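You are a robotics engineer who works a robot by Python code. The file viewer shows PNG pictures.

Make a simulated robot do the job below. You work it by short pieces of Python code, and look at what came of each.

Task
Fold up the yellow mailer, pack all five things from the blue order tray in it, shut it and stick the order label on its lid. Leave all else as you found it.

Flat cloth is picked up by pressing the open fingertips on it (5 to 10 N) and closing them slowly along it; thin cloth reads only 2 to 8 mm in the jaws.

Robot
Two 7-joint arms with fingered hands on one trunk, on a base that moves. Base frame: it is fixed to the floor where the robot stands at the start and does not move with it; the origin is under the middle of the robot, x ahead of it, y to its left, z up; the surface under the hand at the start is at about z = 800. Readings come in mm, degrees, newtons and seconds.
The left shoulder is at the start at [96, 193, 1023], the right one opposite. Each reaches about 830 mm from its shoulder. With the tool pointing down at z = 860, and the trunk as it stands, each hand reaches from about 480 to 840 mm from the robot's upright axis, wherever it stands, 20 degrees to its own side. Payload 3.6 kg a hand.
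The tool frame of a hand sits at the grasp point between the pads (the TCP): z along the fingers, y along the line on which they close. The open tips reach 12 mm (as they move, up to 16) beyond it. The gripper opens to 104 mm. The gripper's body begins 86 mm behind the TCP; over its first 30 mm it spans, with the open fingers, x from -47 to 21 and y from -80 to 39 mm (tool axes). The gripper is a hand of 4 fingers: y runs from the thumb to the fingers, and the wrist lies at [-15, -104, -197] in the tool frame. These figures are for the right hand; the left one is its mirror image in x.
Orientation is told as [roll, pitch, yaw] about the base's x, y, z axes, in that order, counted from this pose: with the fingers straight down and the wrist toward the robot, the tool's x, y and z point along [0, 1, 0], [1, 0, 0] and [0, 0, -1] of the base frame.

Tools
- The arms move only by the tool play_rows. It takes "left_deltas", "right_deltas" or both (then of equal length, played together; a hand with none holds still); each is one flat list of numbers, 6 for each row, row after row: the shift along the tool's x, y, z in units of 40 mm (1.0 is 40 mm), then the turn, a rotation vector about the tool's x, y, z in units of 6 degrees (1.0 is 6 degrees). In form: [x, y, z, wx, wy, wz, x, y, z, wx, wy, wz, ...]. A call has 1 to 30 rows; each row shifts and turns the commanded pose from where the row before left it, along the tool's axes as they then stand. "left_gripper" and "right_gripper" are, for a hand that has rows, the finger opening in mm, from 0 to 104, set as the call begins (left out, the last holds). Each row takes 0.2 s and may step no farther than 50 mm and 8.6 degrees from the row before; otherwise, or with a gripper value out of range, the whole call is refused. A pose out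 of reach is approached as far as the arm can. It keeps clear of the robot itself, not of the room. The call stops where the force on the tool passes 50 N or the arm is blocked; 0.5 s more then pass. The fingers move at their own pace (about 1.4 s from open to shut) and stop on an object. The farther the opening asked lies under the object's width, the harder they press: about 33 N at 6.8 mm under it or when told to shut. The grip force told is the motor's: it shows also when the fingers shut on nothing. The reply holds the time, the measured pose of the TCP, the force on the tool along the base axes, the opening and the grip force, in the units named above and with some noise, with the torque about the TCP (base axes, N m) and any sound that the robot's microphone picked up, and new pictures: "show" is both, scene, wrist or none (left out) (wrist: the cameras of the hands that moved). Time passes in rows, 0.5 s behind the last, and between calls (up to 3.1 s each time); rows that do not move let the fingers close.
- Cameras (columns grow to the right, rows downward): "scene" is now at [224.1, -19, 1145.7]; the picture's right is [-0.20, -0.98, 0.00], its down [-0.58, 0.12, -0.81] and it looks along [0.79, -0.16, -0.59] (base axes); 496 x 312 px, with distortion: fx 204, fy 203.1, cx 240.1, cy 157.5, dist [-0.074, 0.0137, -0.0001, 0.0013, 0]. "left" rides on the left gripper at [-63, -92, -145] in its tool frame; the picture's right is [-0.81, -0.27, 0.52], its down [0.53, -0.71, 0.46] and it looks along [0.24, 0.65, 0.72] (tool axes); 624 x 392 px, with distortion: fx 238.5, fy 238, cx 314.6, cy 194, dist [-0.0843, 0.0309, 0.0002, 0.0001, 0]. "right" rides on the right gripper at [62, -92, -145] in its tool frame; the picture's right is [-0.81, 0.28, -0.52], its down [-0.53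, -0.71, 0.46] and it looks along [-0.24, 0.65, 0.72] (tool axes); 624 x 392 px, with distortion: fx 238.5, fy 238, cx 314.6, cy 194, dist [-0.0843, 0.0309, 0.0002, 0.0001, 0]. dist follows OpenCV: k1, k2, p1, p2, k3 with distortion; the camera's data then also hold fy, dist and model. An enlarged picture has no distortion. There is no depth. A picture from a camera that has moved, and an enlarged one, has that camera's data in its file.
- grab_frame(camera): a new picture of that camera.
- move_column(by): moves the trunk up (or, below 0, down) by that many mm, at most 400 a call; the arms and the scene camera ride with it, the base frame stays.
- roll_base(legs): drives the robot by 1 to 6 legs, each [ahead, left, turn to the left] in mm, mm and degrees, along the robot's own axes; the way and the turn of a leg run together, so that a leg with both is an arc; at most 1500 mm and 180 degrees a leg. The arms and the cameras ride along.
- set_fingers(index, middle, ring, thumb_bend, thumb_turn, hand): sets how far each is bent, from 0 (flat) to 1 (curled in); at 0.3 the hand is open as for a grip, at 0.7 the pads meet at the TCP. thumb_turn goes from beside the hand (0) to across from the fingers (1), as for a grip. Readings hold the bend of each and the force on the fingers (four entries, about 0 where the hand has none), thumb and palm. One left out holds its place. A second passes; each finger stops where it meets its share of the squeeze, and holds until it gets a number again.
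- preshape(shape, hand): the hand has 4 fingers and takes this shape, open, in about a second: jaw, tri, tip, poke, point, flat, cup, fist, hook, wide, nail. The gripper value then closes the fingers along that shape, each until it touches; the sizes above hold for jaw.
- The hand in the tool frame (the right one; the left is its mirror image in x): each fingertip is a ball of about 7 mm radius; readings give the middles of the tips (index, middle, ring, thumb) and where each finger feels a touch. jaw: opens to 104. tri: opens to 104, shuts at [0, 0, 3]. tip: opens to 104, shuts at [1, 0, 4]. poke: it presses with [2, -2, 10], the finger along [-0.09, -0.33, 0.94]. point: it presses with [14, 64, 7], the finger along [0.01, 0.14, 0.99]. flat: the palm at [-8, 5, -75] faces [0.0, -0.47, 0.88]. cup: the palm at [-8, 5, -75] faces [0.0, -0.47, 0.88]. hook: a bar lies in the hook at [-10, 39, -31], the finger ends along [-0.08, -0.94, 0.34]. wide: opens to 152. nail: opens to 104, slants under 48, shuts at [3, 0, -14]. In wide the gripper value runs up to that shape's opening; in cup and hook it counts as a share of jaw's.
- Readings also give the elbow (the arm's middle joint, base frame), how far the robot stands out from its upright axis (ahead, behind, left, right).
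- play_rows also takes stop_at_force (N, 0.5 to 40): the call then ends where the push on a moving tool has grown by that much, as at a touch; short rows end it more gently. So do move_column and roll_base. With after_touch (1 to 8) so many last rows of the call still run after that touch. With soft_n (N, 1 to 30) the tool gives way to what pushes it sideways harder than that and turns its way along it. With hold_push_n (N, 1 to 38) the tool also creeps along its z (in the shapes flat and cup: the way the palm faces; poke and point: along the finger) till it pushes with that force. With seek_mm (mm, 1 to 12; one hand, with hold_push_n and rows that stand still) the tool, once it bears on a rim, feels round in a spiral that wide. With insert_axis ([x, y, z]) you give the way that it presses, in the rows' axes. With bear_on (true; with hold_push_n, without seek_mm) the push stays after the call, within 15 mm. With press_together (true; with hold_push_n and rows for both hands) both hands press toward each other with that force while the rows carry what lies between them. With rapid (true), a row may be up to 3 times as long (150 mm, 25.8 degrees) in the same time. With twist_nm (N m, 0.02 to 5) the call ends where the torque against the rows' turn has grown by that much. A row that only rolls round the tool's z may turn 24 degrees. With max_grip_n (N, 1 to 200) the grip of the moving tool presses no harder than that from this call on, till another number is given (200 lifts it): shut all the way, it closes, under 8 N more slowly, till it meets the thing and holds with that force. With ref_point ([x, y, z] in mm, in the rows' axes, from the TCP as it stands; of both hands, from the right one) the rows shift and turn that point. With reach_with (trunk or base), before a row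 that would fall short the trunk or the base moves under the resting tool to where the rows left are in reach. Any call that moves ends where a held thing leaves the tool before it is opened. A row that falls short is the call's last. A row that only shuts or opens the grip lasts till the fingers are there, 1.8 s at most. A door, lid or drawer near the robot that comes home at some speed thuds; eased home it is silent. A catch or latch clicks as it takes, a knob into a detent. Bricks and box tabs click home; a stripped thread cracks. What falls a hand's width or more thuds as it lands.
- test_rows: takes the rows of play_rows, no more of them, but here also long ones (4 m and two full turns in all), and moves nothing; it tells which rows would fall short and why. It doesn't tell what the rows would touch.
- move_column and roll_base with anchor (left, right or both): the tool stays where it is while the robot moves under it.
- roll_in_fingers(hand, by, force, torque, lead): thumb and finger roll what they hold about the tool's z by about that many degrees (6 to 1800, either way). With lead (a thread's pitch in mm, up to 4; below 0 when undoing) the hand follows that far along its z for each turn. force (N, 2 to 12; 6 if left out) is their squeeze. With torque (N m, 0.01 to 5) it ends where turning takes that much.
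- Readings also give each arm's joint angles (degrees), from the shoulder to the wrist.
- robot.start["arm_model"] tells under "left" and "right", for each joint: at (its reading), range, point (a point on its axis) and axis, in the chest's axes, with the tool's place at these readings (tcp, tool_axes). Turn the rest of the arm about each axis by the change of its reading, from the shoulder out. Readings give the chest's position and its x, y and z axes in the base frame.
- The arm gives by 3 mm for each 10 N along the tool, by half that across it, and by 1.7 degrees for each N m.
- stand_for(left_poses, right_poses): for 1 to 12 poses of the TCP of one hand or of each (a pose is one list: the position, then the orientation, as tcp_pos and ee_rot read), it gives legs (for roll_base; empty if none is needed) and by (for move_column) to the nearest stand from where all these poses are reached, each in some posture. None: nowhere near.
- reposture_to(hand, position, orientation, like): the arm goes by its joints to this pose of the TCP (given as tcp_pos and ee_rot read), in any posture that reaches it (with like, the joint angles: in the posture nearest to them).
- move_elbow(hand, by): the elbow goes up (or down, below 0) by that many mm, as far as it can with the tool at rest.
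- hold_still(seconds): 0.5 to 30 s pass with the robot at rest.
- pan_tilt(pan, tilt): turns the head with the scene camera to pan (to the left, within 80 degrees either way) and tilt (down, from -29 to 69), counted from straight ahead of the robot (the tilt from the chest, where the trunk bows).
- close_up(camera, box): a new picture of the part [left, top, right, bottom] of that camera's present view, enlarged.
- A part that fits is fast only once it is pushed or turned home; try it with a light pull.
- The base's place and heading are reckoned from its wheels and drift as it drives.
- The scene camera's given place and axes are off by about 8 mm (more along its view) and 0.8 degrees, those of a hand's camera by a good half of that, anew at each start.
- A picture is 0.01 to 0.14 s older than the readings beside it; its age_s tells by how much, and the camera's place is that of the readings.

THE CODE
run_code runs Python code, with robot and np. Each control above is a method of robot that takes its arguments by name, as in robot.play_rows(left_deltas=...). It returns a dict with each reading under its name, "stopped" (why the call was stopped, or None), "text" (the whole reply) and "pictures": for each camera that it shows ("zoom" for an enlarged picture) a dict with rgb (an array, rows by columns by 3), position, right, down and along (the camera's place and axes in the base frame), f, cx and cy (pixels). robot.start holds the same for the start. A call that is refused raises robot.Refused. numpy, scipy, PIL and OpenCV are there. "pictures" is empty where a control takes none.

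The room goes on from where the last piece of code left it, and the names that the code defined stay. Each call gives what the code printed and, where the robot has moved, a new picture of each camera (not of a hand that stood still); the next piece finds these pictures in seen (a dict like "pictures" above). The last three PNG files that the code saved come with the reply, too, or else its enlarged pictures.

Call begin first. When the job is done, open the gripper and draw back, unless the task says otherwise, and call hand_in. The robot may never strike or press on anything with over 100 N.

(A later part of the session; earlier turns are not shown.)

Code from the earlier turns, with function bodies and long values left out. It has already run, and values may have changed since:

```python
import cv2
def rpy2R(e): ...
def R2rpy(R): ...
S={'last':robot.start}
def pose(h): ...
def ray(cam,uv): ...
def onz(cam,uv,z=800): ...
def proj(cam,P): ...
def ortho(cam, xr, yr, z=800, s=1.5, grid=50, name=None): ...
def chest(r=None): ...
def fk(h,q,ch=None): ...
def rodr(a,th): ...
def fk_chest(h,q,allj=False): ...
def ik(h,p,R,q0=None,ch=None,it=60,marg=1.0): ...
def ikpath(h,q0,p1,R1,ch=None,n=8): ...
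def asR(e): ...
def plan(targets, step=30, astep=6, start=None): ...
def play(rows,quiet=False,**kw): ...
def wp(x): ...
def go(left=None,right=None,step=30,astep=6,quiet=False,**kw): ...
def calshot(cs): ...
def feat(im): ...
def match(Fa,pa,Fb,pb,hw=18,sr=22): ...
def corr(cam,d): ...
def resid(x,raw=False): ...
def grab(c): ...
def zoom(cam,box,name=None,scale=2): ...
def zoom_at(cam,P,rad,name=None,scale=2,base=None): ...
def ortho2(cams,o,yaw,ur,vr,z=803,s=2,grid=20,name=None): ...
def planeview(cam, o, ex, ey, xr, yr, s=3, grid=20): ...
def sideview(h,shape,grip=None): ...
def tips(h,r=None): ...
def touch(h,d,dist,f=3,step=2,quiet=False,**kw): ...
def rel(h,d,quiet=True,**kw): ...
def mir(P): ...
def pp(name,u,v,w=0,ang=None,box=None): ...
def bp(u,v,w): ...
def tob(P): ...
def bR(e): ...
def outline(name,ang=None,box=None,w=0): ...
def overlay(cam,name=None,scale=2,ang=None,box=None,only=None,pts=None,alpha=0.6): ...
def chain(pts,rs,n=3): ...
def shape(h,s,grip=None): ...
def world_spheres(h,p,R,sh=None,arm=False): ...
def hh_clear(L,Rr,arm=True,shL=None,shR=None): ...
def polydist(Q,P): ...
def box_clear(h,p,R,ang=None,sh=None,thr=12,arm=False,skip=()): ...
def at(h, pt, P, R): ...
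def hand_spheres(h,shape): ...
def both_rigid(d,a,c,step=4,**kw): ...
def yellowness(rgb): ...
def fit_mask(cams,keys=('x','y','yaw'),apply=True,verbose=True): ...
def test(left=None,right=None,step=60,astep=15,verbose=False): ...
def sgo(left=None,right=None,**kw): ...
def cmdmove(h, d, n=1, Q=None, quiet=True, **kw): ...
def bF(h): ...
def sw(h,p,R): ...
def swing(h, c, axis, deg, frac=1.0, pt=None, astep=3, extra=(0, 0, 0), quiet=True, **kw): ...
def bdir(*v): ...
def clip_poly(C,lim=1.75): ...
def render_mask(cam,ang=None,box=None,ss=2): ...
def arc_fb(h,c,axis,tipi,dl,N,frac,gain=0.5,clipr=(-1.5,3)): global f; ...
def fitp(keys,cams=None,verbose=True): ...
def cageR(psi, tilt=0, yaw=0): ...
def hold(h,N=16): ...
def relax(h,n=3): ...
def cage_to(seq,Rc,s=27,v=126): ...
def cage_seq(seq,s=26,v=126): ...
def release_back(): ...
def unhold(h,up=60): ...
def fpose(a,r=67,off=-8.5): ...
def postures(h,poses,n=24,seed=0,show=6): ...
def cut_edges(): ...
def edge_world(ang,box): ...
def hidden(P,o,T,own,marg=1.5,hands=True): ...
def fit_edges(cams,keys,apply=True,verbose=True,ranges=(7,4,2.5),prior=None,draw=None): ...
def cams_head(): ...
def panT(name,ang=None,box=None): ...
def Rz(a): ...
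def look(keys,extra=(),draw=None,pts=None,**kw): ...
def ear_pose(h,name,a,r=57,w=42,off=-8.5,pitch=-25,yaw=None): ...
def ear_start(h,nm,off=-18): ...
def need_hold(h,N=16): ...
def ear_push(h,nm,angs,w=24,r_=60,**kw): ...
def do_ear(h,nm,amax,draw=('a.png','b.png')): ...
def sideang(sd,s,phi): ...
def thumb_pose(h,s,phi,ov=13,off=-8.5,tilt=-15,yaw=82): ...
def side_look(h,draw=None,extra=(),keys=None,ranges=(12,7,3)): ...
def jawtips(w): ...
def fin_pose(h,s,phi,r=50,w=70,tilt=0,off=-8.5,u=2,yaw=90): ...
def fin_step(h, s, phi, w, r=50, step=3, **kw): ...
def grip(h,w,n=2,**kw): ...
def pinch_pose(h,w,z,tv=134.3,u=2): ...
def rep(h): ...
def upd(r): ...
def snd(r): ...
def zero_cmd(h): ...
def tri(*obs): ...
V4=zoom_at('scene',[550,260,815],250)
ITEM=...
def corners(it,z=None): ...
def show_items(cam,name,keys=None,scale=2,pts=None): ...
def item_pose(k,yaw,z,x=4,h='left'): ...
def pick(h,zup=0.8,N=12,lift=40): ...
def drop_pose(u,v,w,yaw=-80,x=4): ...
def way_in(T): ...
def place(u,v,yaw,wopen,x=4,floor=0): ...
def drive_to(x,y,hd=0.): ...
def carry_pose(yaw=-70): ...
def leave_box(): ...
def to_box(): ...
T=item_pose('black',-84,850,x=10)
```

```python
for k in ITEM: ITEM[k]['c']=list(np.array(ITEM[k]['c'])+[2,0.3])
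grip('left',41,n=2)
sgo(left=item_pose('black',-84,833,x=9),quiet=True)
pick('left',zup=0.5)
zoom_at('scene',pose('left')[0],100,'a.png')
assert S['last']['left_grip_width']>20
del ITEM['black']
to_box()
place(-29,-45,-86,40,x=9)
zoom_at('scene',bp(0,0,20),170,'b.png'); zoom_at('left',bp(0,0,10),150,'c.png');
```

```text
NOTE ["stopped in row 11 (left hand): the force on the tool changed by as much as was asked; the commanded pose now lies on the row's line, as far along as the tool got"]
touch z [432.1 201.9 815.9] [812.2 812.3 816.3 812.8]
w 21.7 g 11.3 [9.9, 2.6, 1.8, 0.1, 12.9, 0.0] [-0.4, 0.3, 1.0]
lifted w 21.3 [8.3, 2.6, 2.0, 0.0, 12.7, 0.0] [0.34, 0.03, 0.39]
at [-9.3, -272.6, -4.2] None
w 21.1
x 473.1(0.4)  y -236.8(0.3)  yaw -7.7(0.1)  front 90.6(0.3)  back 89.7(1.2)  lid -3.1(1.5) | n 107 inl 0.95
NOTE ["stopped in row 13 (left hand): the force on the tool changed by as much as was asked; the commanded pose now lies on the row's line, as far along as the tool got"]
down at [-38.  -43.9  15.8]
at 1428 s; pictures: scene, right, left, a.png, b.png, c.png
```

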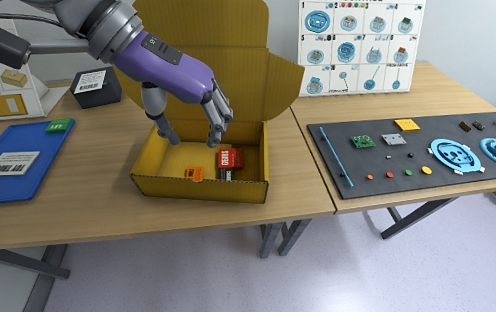

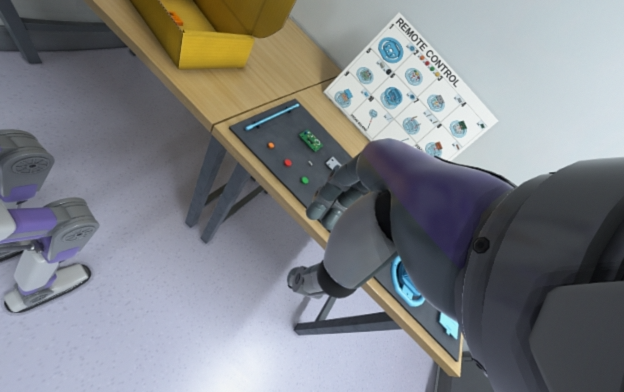

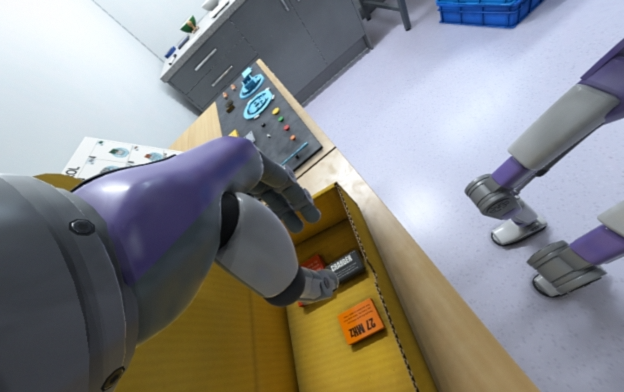

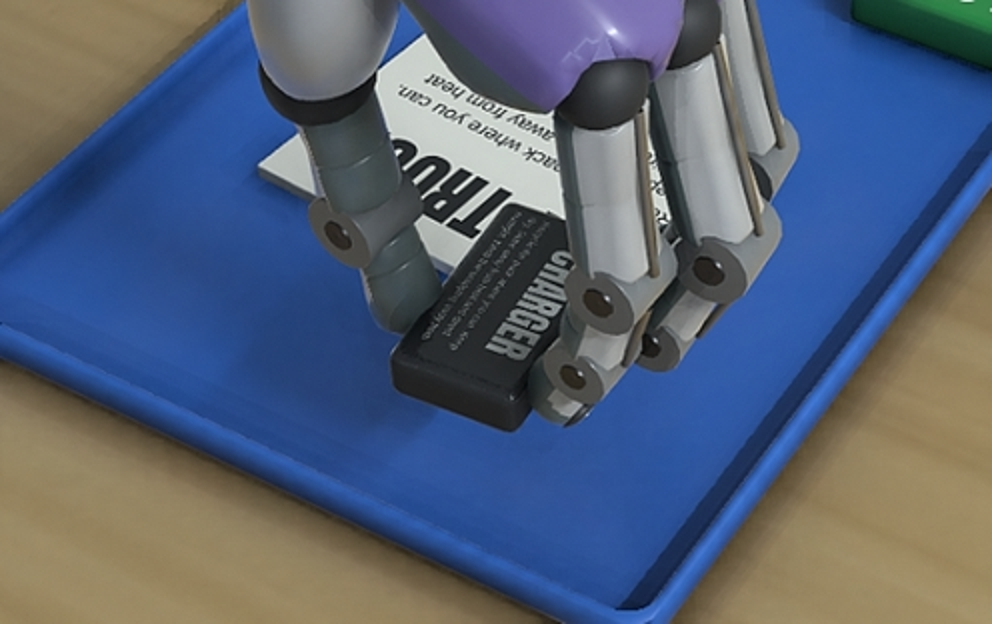

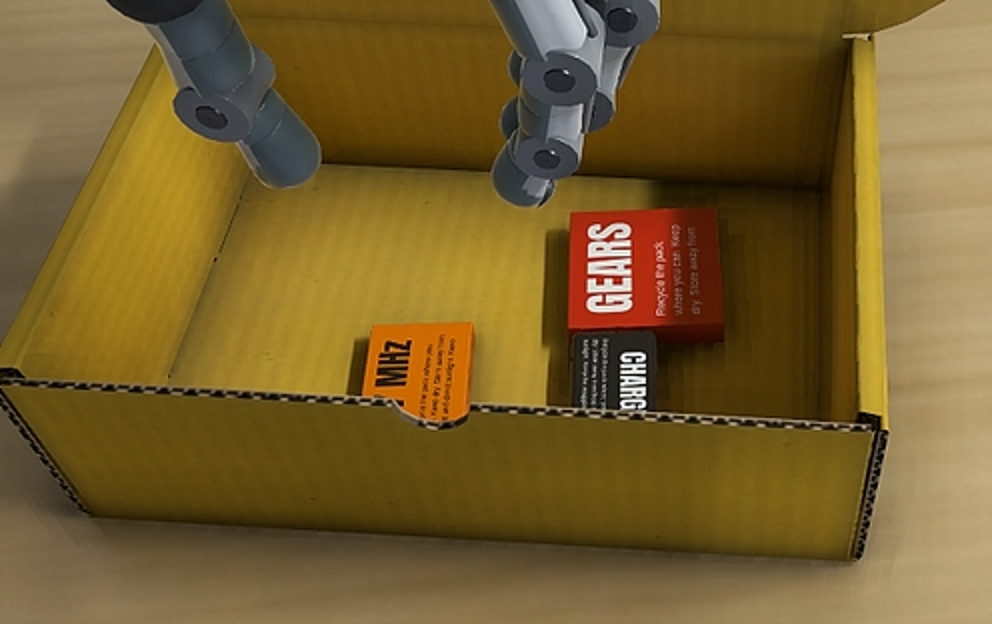

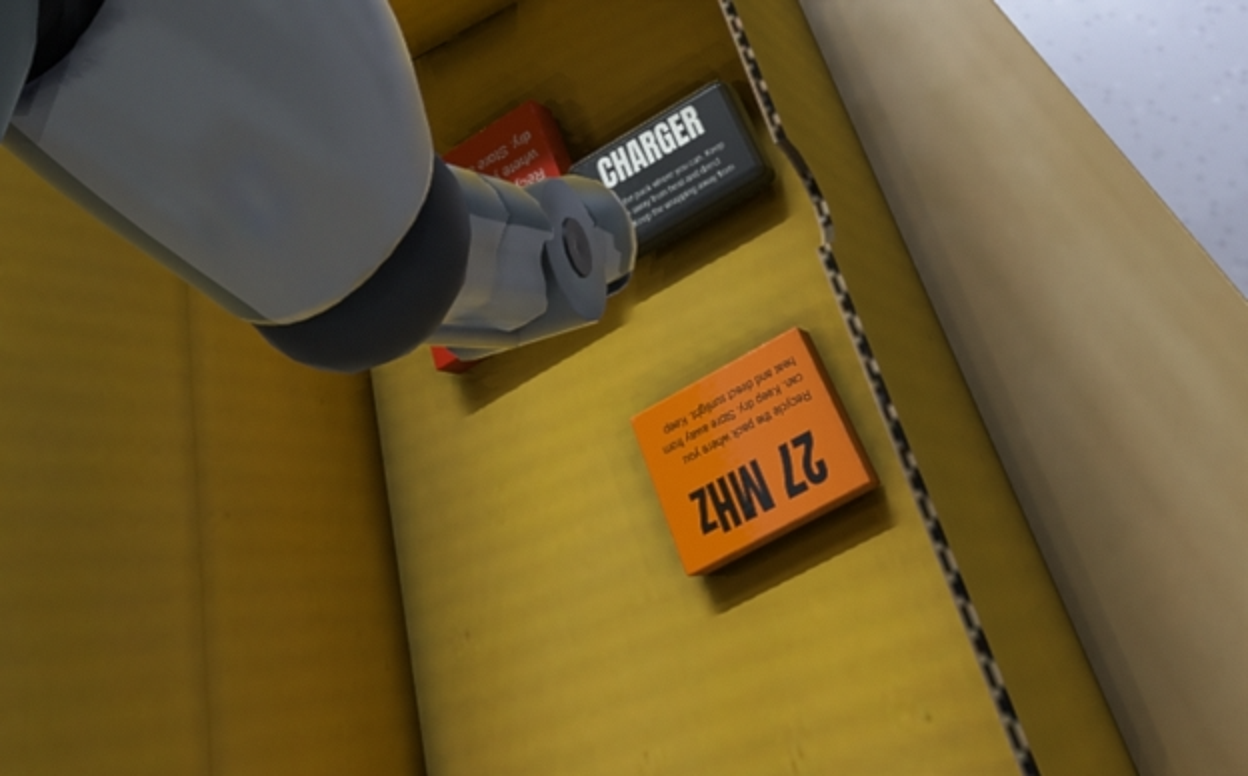

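```python
leave_box(); drive_to(30,-20,0); upd(robot.pan_tilt(pan=22,tilt=42))
grip('left',80,n=2)
Rg=rpy2R([0,0,5]); g=ITEM['green']; ex=Rz(5)@[1,0,0]
far=np.r_[g['c'],0]+ex*25
Tg=at('left',[-2.5,46.7,4.2],np.r_[(far+ex*13)[:2],850],Rg); print(sw('left',*Tg),Tg[0])
sgo(left=[(Tg[0]+[-60,0,80],Rg),Tg],step=20,quiet=True)
show_items(zoom_at('left',[650,200,825],100),'a.png'); show_items(zoom_at('scene',[650,200,825],100),'b.png')
```

```text
at [18.1, -22.2, 0.6] None
434 [640.2 197.1 854.2]
at 1440 s; pictures: scene, right, left, a.png, b.png
```

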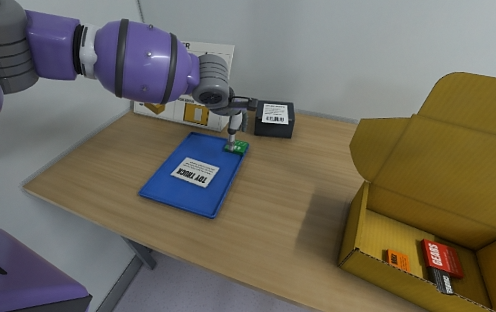

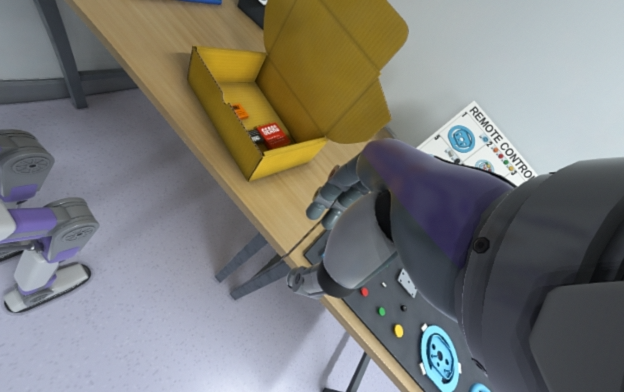

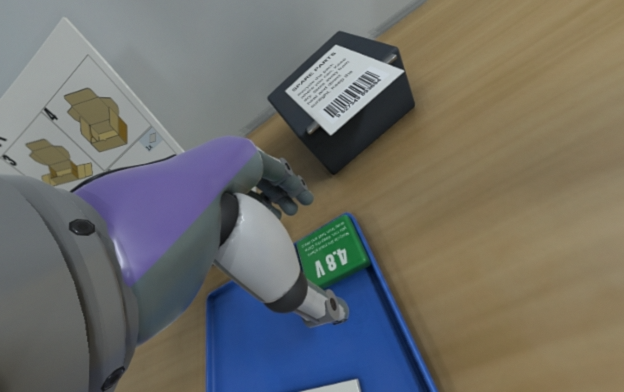

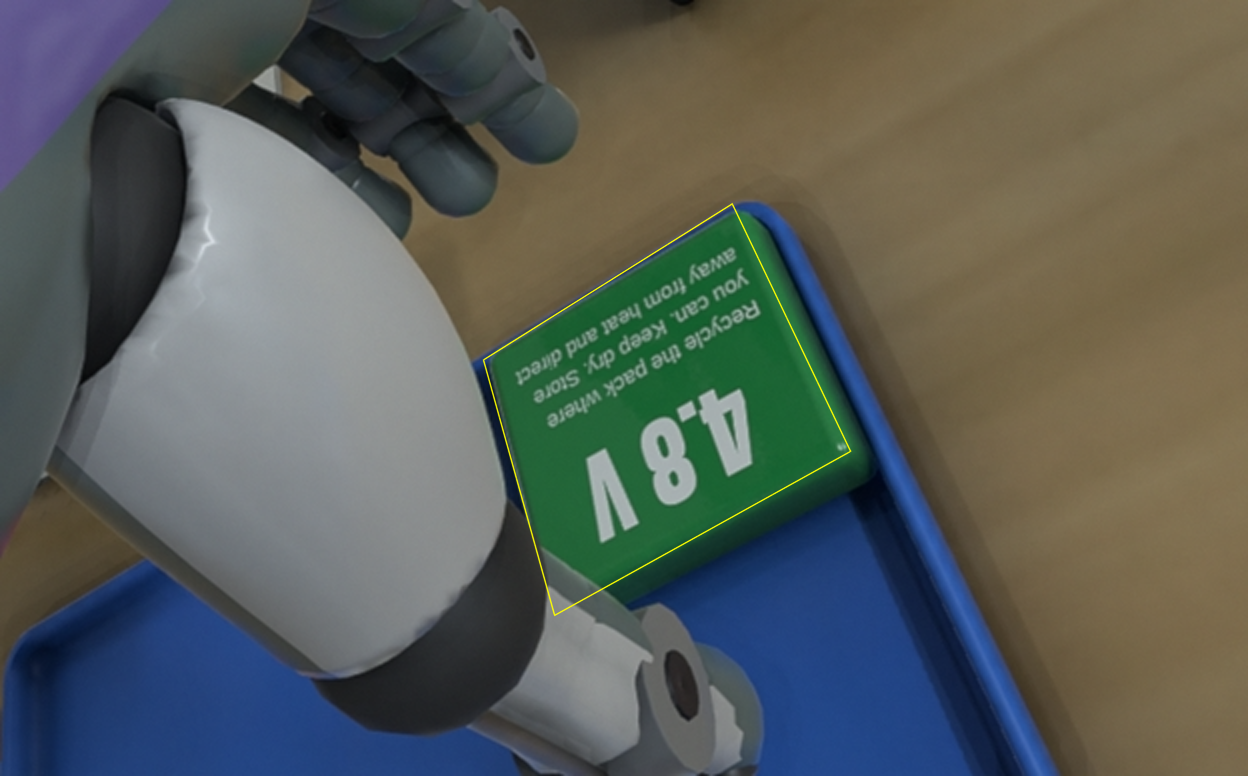

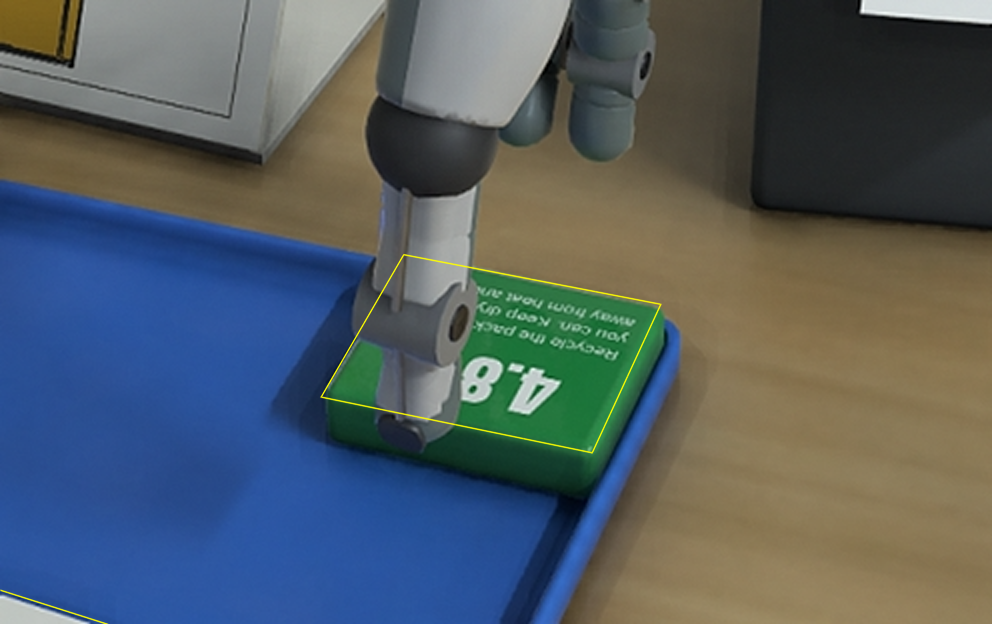

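```python
Tg=at('left',[-2.5,46.7,4.2],np.r_[(far+ex*9.5)[:2],826],Rg)
sgo(left=Tg,step=6,quiet=True,stop_at_force=3)
touch('left',[0,0,-1],11,f=1.5,step=0.7,quiet=True); print(tips('left'),S['last']['left_finger forces'])
cmdmove('left',[0,0,1.0]); print(bF('left'),tips('left')[:2])
for i in range(4):
    cmdmove('left',-ex*7.5+[0,0.5,0],n=4); r=upd(robot.hold_still(seconds=0.5)); print(r['left_mean force'],r['left_finger forces'][:3],tips('left')[1])
    if np.linalg.norm(r['left_mean force'])>3: break
cmdmove('left',ex*3+[0,0,25],n=4)
VG=zoom_at('left',[640,200,825],100); show_items(VG,'a.png'); show_items(zoom_at('scene',[650,200,825],100),'b.png')
```

```text
[[683.6 195.8 814.2]
 [682.  213.  813.3]
 [681.5 229.4 816.9]
 [588.3 193.2 814.9]] [0.3, 0.3, 0.0, 0.0, 0.0, 0.0]
[-0.1 -0.7 -0.1] [[684.2 195.6 816.1]
 [682.6 212.8 815.1]]
[0.67, -0.08, 0.67] [0.4, 0.6, 0.1] [675.5 210.8 815.2]
[0.6, -0.39, 0.7] [0.1, 0.7, 0.1] [667.  210.8 816.2]
[0.51, -0.09, 0.03] [0.1, 0.8, 0.0] [659.9 210.4 817.4]
[0.86, -0.19, 0.84] [0.1, 0.9, 0.0] [652.8 209.2 816.1]
at 1454 s; pictures: scene, left, a.png, b.png
```

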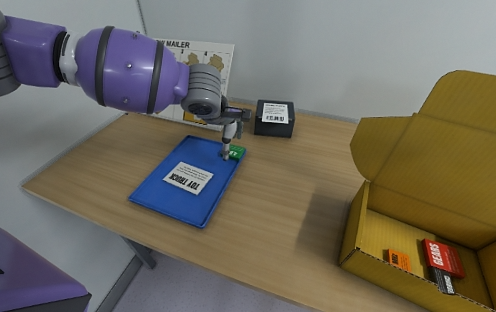

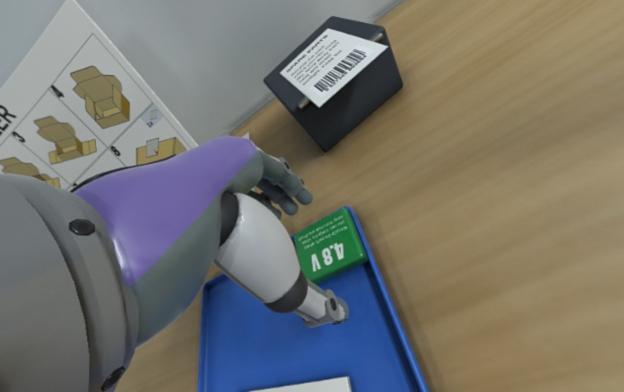

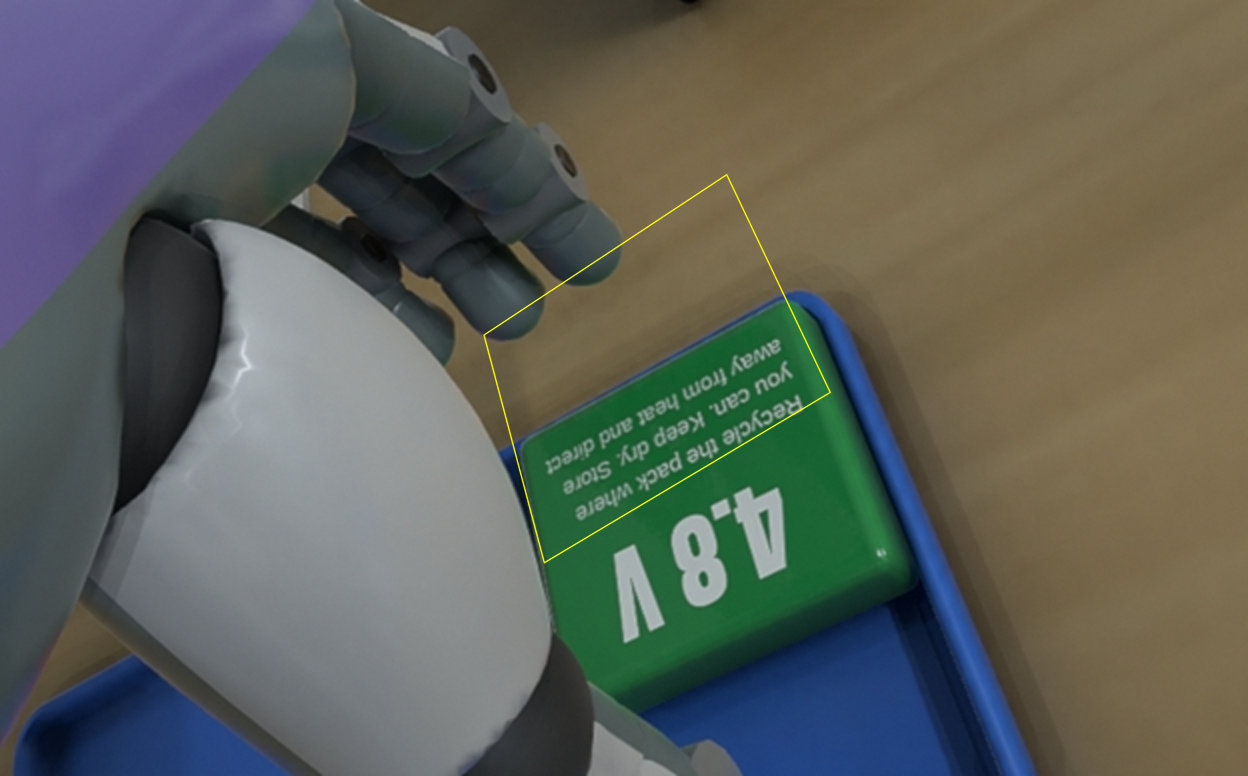

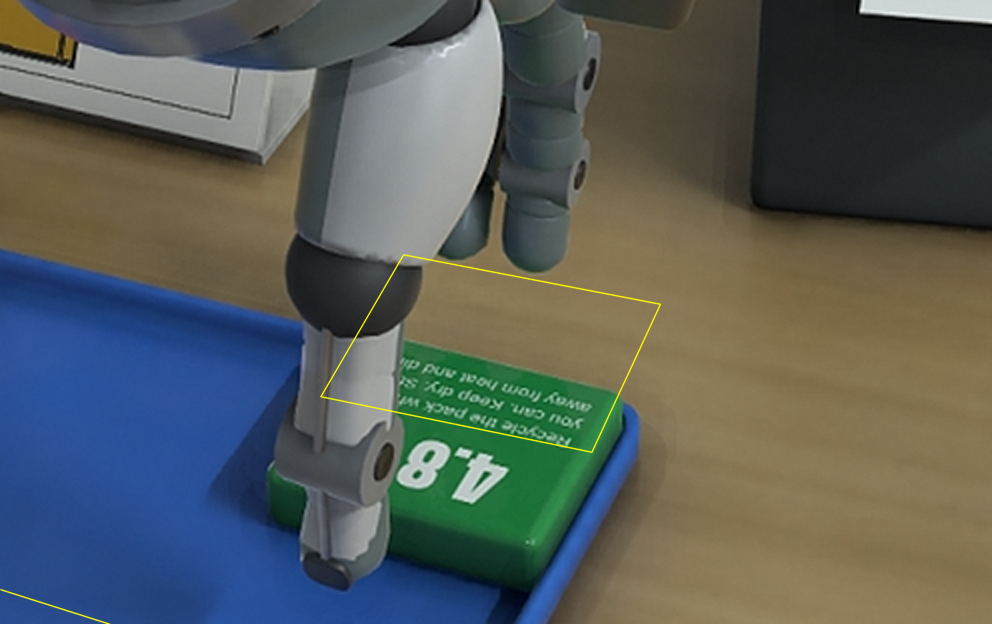

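```python
TRAY0=V4
p,R=pose('left'); sgo(left=[(p+[0,0,40],R),(np.array([560,400,950.]),rpy2R([0,0,-10]))],step=20,quiet=True)
def tray_fit(cam,z=810.5,name=None):
    s=2; xr=(330,730); yr=(120,410); im=ortho(cam,xr,yr,z=z,s=s,grid=0).astype(int)
    m=((im[...,2]>im[...,0]+35)&(im[...,2]>im[...,1]+15)).astype(np.uint8); m=cv2.morphologyEx(m,cv2.MORPH_OPEN,np.ones((3,3),np.uint8))
    n,lab,st,_=cv2.connectedComponentsWithStats(m); k=1+st[1:,4].argmax(); ij=np.argwhere(lab==k); P=np.c_[xr[1]-ij[:,0]/s,yr[1]-ij[:,1]/s].astype(np.float32)
    (cx,cy),(a,b),an=cv2.minAreaRect(P)
    if a<b: a,b,an=b,a,an+90
    an=(an+90)%180-90; print('tray centre %.1f %.1f size %.1f %.1f yaw %.1f'%(cx,cy,a,b,an)); return np.array([cx,cy,an])
tr0=tray_fit(TRAY0)
V5=zoom_at('scene',[530,260,815],260); tr1=tray_fit(V5)
ortho(V5,(340,720),(130,410),z=816.5,s=2.5,grid=20,name='a.png')
V6=zoom_at('left',[600,220,815],130,'b.png')
```

```text
tray centre 536.9 260.6 size 274.9 203.6 yaw 4.1
tray centre 511.7 261.8 size 273.1 203.3 yaw 1.7
at 1457 s; pictures: scene, left, a.png, b.png
```

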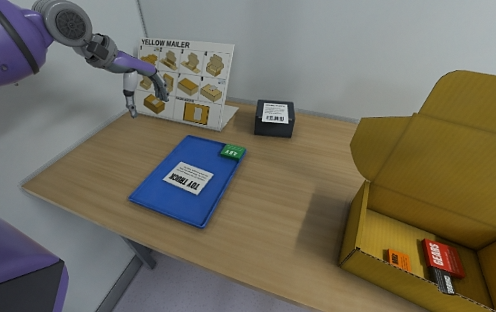

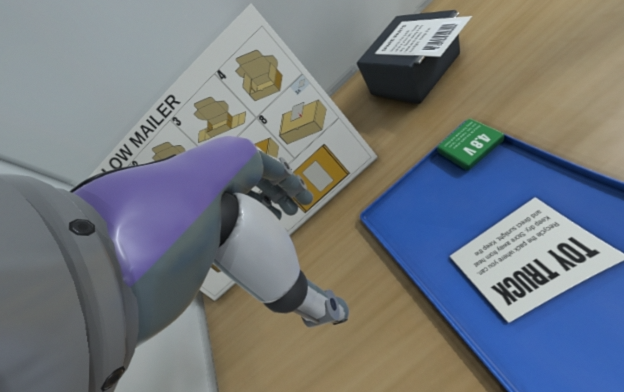

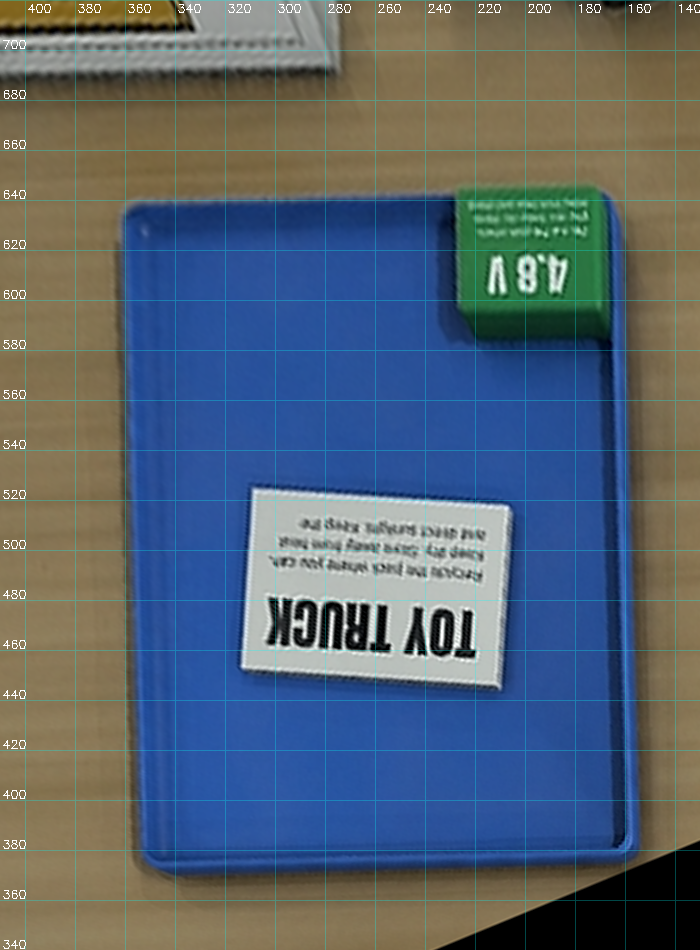

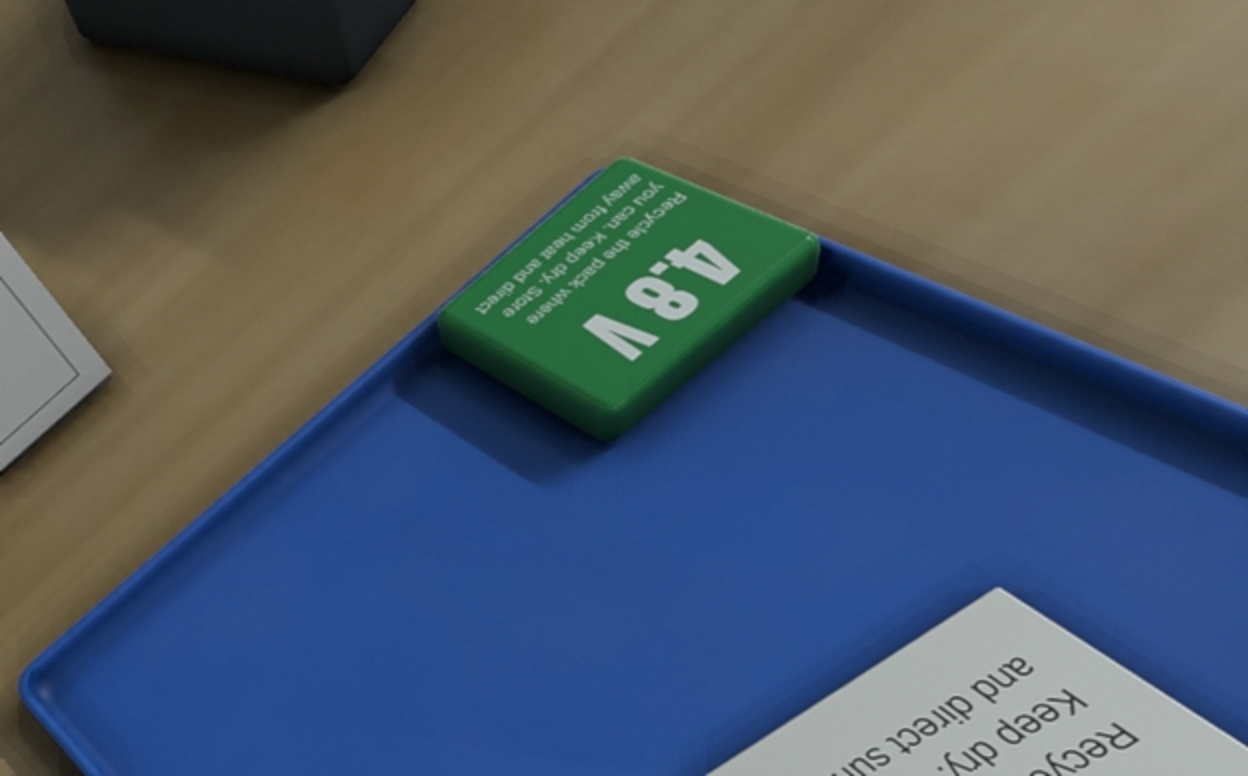

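```python
ITEM['green'].update(c=[621,199.7],yaw=1.7); ITEM['white'].update(c=[489,261],yaw=-3.6)
Rg=rpy2R([0,0,1.7]); ex=Rz(1.7)@[1,0,0]; far=np.r_[ITEM['green']['c'],0]+ex*25
Tg=at('left',[-2.5,46.7,4.2],np.r_[(far+ex*13)[:2],830],Rg)
sgo(left=[(Tg[0]+[-20,30,90],Rg),Tg],step=20,quiet=True)
z=tips('left')[:2,2].min(); cmdmove('left',[0,0,819.7-z],n=4)
for i in range(2):
    upd(robot.hold_still(seconds=0.5)); z=tips('left')[:2,2].min(); print(tips('left')[:2].ravel())
    if abs(z-819.7)>0.6: cmdmove('left',[0,0,819.7-z])
for i in range(2):
    cmdmove('left',-ex*6.5,n=4); r=upd(robot.hold_still(seconds=0.5)); print(r['left_mean force'],r['left_finger forces'][:3],tips('left')[1])
show_items(zoom_at('left',[630,200,825],90),'a.png'); tray_fit(zoom_at('scene',[530,260,815],260))
```

```text
[657.6 190.6 821.7 658.3 207.2 820.2]
[657.6 190.7 821.8 658.3 207.3 820.3]
[0.16, -0.21, 0.02] [0.0, 0.1, 0.1] [652.5 207.6 818. ]
[0.86, -0.33, -0.02] [0.0, 0.9, 0.0] [646.7 208.4 819.3]
tray centre 509.0 262.1 size 272.7 203.2 yaw 1.4
at 1466 s; pictures: scene, left, a.png
```

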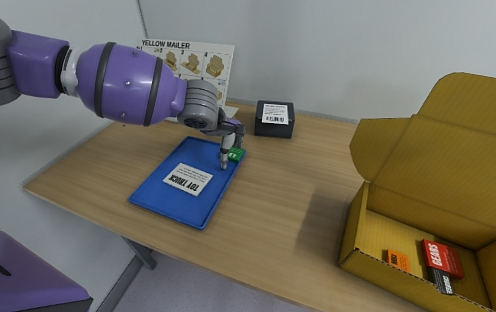

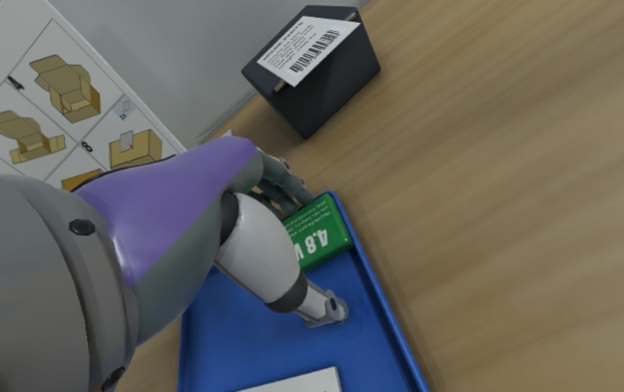

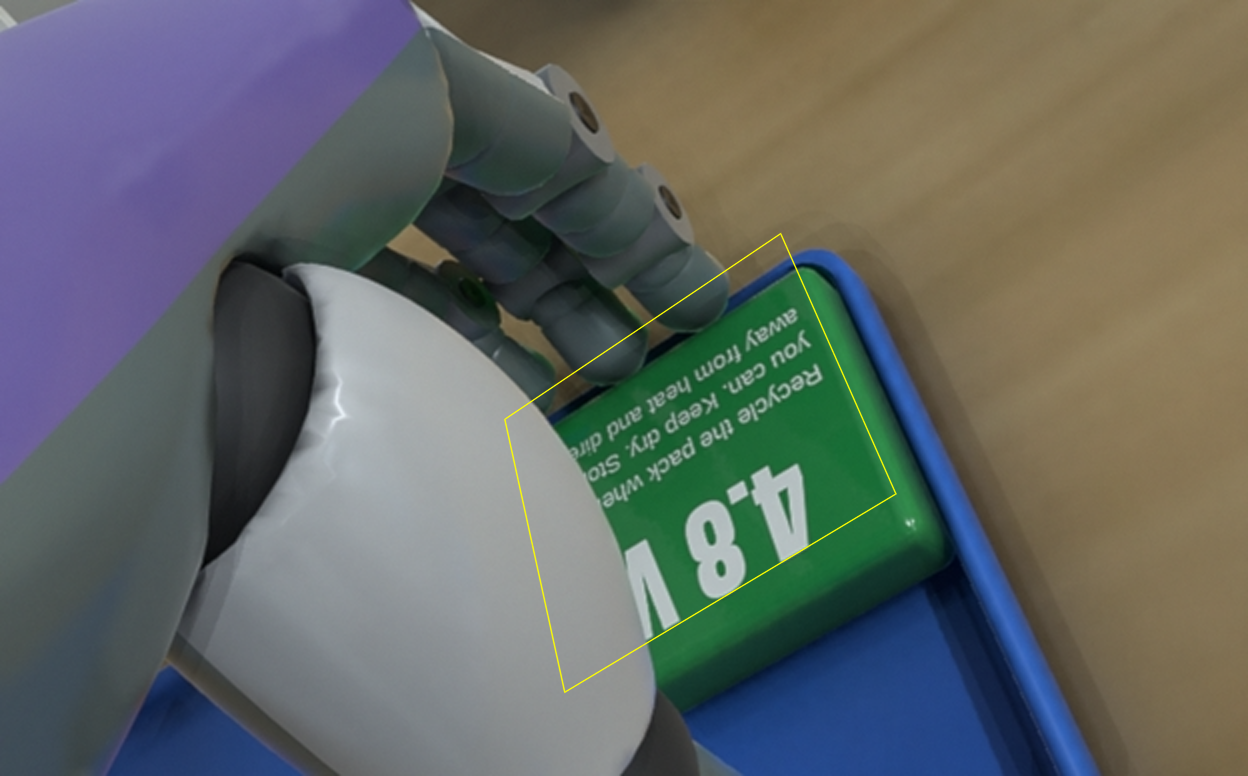

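```python
cmdmove('left',[0,0,0.8])
for i in range(2):
    cmdmove('left',-ex*4.5,n=3); r=upd(robot.hold_still(seconds=0.5)); print(r['left_mean force'],r['left_finger forces'][:3],tips('left')[1],r.get('left_touch'))
    tray_fit(zoom_at('scene',[530,260,815],260))
show_items(zoom_at('left',[630,200,825],90),'a.png')
```

```text
[0.08, 0.34, -0.12] [0.0, 0.0, 0.0] [640.9 207.7 821.4] None
tray centre 507.7 262.0 size 272.7 203.1 yaw 1.3
[0.44, 0.02, -0.01] [0.0, 0.0, 0.0] [636.4 207.2 820.1] None
tray centre 507.6 262.0 size 272.3 203.2 yaw 1.2
at 1469 s; pictures: scene, left, a.png
```

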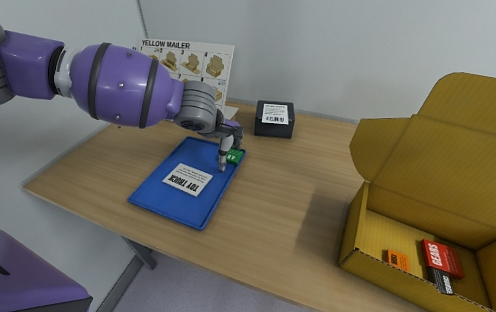

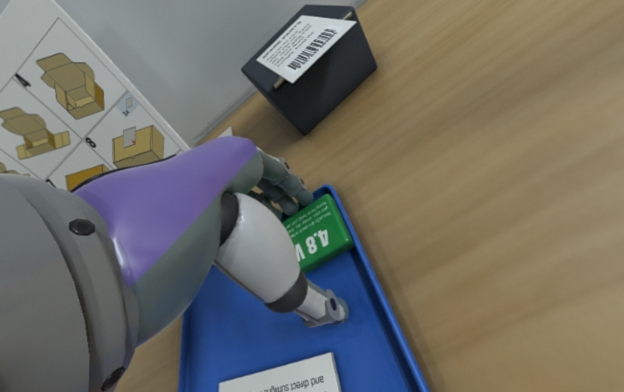

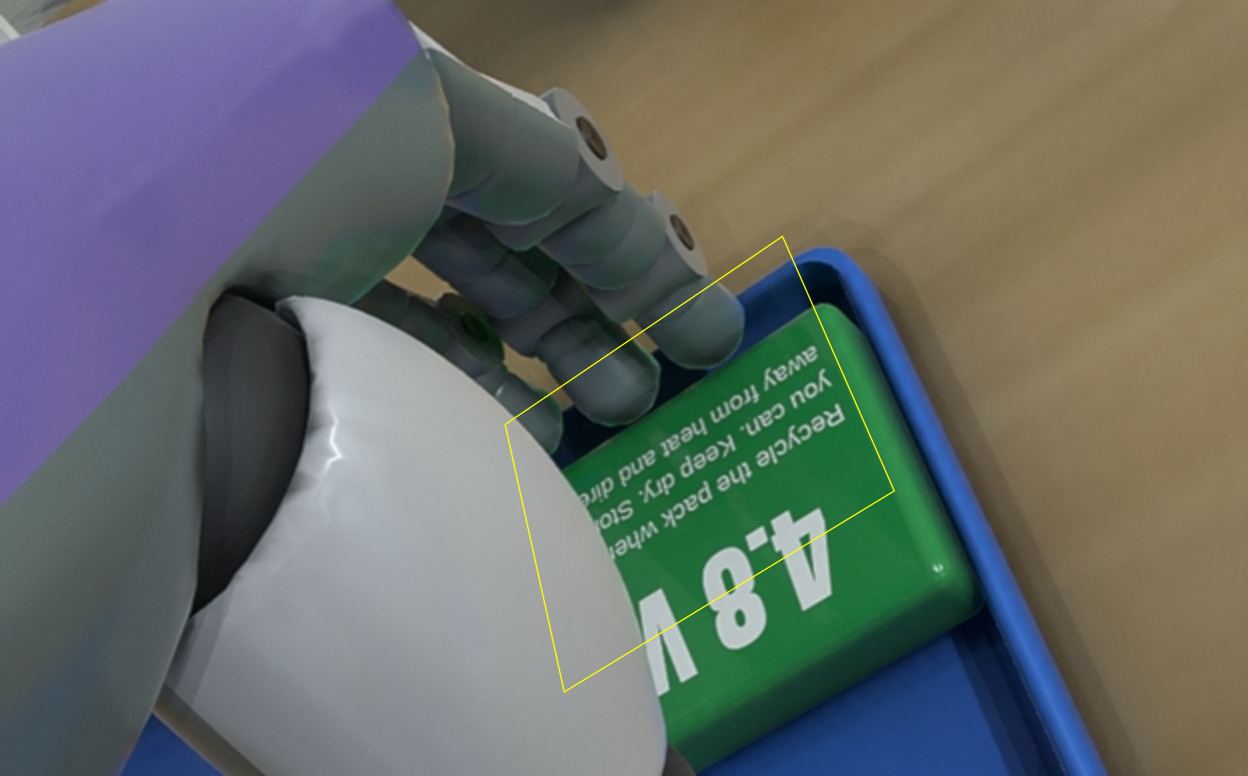

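```python
cmdmove('left',-ex*9,n=5); cmdmove('left',-ex*10+[0,0,-2],n=5); print(tips('left')[:2])
cmdmove('left',ex*2+[0,0,22],n=4)
f=tips('left')[:2].mean(0); ITEM['green']['c']=list((f-ex*(2+6.5+25))[:2]); ITEM['green']['c'][1]=198.5
ITEM['white'].update(c=[485,261.2],yaw=-4)
grip('left',62,n=2)
sgo(left=item_pose('green',1.5,845,x=7),quiet=True)
show_items(zoom_at('left',[590,200,825],90),'a.png'); V5=zoom_at('scene',[530,260,815],260); tray_fit(V5); show_items(zoom_at('scene',[590,200,825],100),'b.png'); print(ITEM)
```

```text
[[617.3 189.2 818.5]
 [617.6 206.7 816.9]]
tray centre 508.2 262.1 size 273.7 203.1 yaw 1.3
{'white': {'c': [485, 261.2], 'yaw': -4, 'a': 73.5, 'b': 104.7, 'top': 807.5}, 'green': {'c': [np.float64(584.8600897227051), 198.5], 'yaw': 1.7, 'a': 50, 'b': 57, 'top': 816.5}}
at 1475 s; pictures: scene, left, a.png, b.png
```

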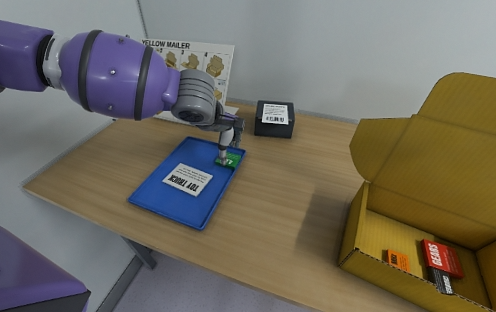

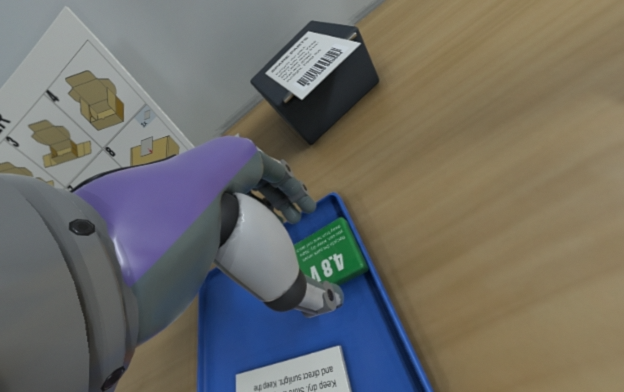

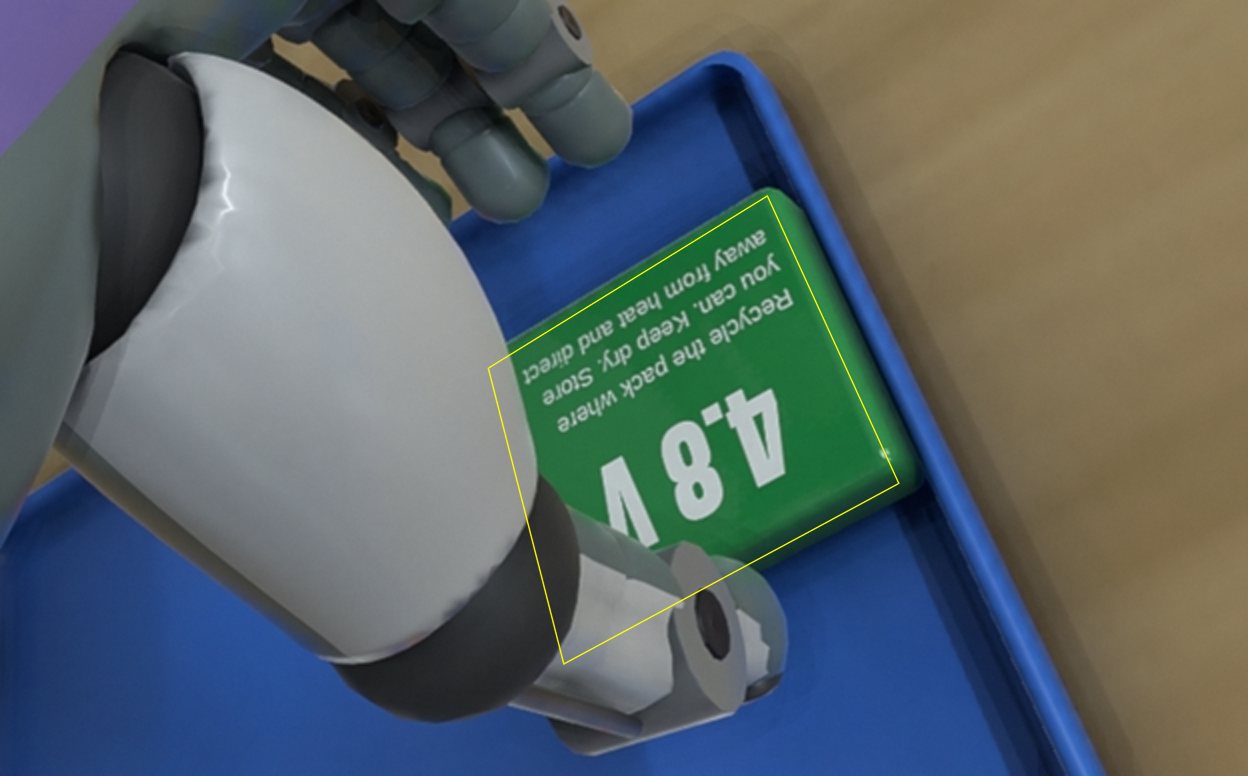

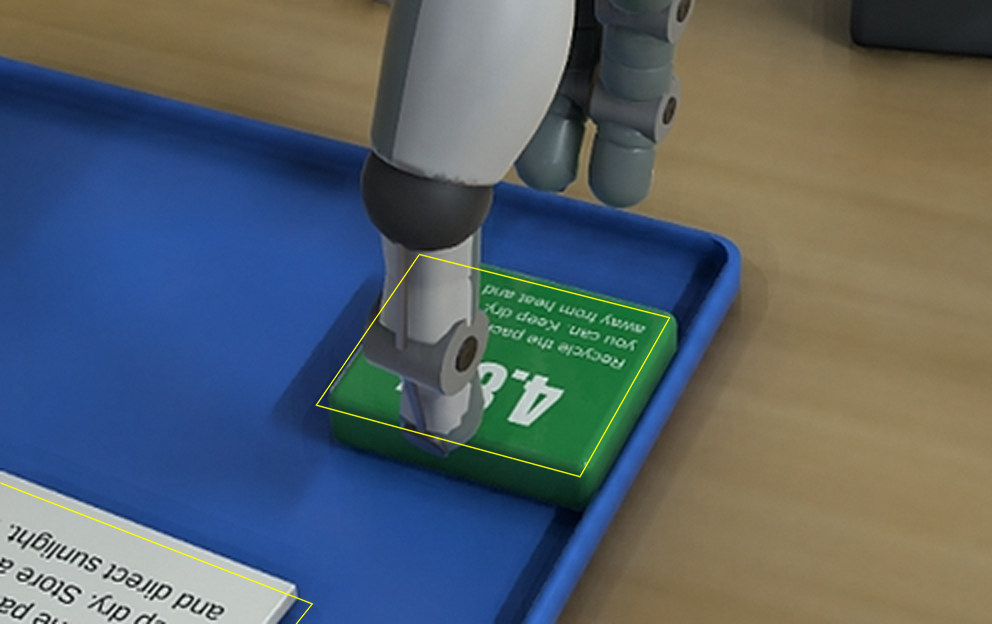

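```python
ITEM['green']['c']=[586.8,198.3]
sgo(left=item_pose('green',1.5,833,x=5),quiet=True)
pick('left',zup=0.6)
zoom_at('scene',pose('left')[0],100,'a.png')
assert S['last']['left_grip_width']>35
del ITEM['green']
to_box()
place(31,34,-87,60,x=5)
zoom_at('scene',bp(0,0,20),170,'b.png'); zoom_at('left',bp(0,0,10),150,'c.png');
```

```text
NOTE ["stopped in row 12 (left hand): the force on the tool changed by as much as was asked; the commanded pose now lies on the row's line, as far along as the tool got"]
touch z [586.8 193.  816.4] [812.6 812.7 814.9 814. ]
w 43.7 g 12.4 [6.8, 3.5, 2.4, 0.1, 12.9, 0.0] [-0.4, 0.2, 1.0]
lifted w 43.4 [6.2, 3.8, 2.7, 0.1, 12.7, 0.0] [0.05, -0.35, -0.75]
at [-10.7, -273.7, -4.1] None
w 43.4
x 471.1(0.4)  y -236.0(0.3)  yaw -7.9(0.1)  front 90.4(0.3)  back 89.0(1.2)  lid -2.1(1.5) | n 109 inl 0.94
Traceback (most recent call last):
  File "code148", line 8, in <module>
    place(31,34,-87,60,x=5)
    ~~~~~^^^^^^^^^^^^^^^^^^
  File "code137", line 3, in place
    cl=[box_clear('left',*w,sh=float(wopen),thr=5,arm=True,skip=('base','earBR','earFR','earBL','earFL')) for w in W]; assert not any(cl),cl
                                                                                                                              ^^^^^^^^^^^
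AssertionError: [[], [], [('dustL', 'wrist', 5)]]
at 1492 s; pictures: scene, right, left, a.png
```

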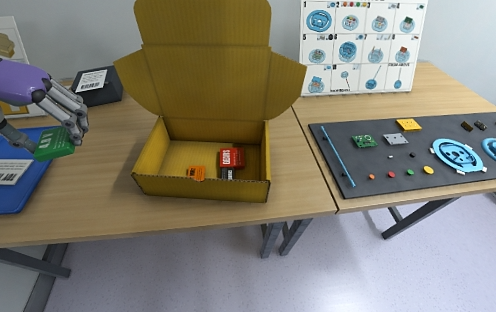

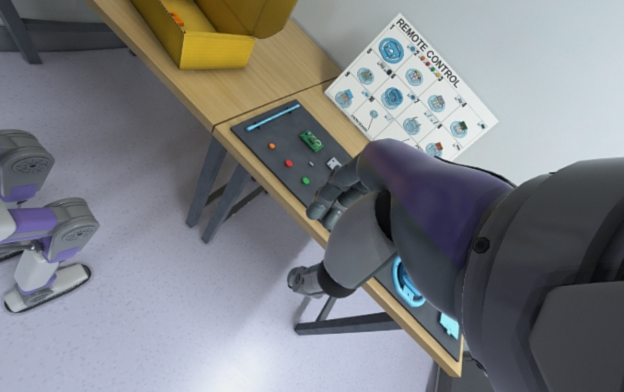

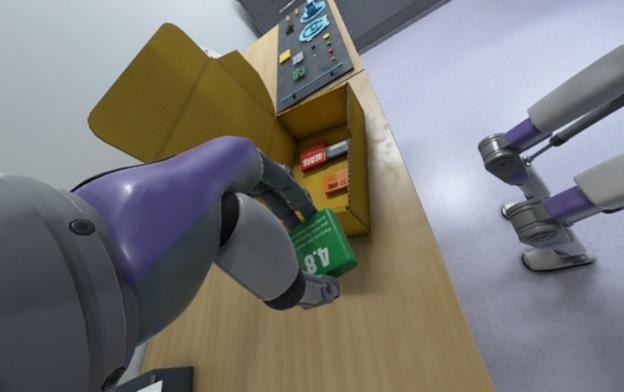

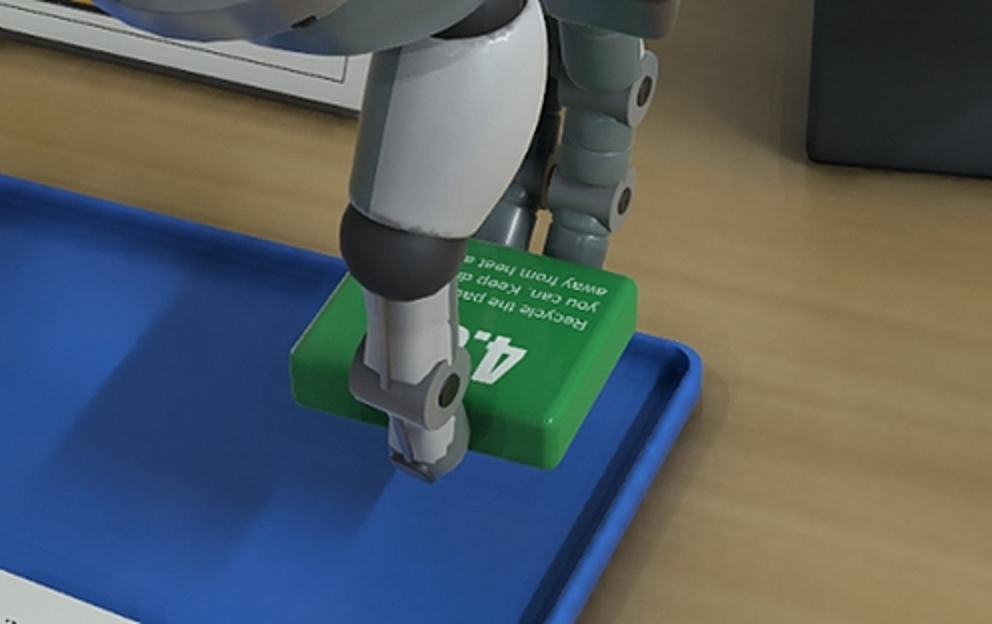

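```python
place(31,36,-82,60,x=5)
zoom_at('scene',bp(0,0,20),170,'b.png'); zoom_at('left',bp(0,0,10),150,'c.png');
```

```text
NOTE ["stopped in row 14 (left hand): the force on the tool changed by as much as was asked; the commanded pose now lies on the row's line, as far along as the tool got"]
down at [27.3 33.9 14.4]
at 1508 s; pictures: scene, left, b.png, c.png
```

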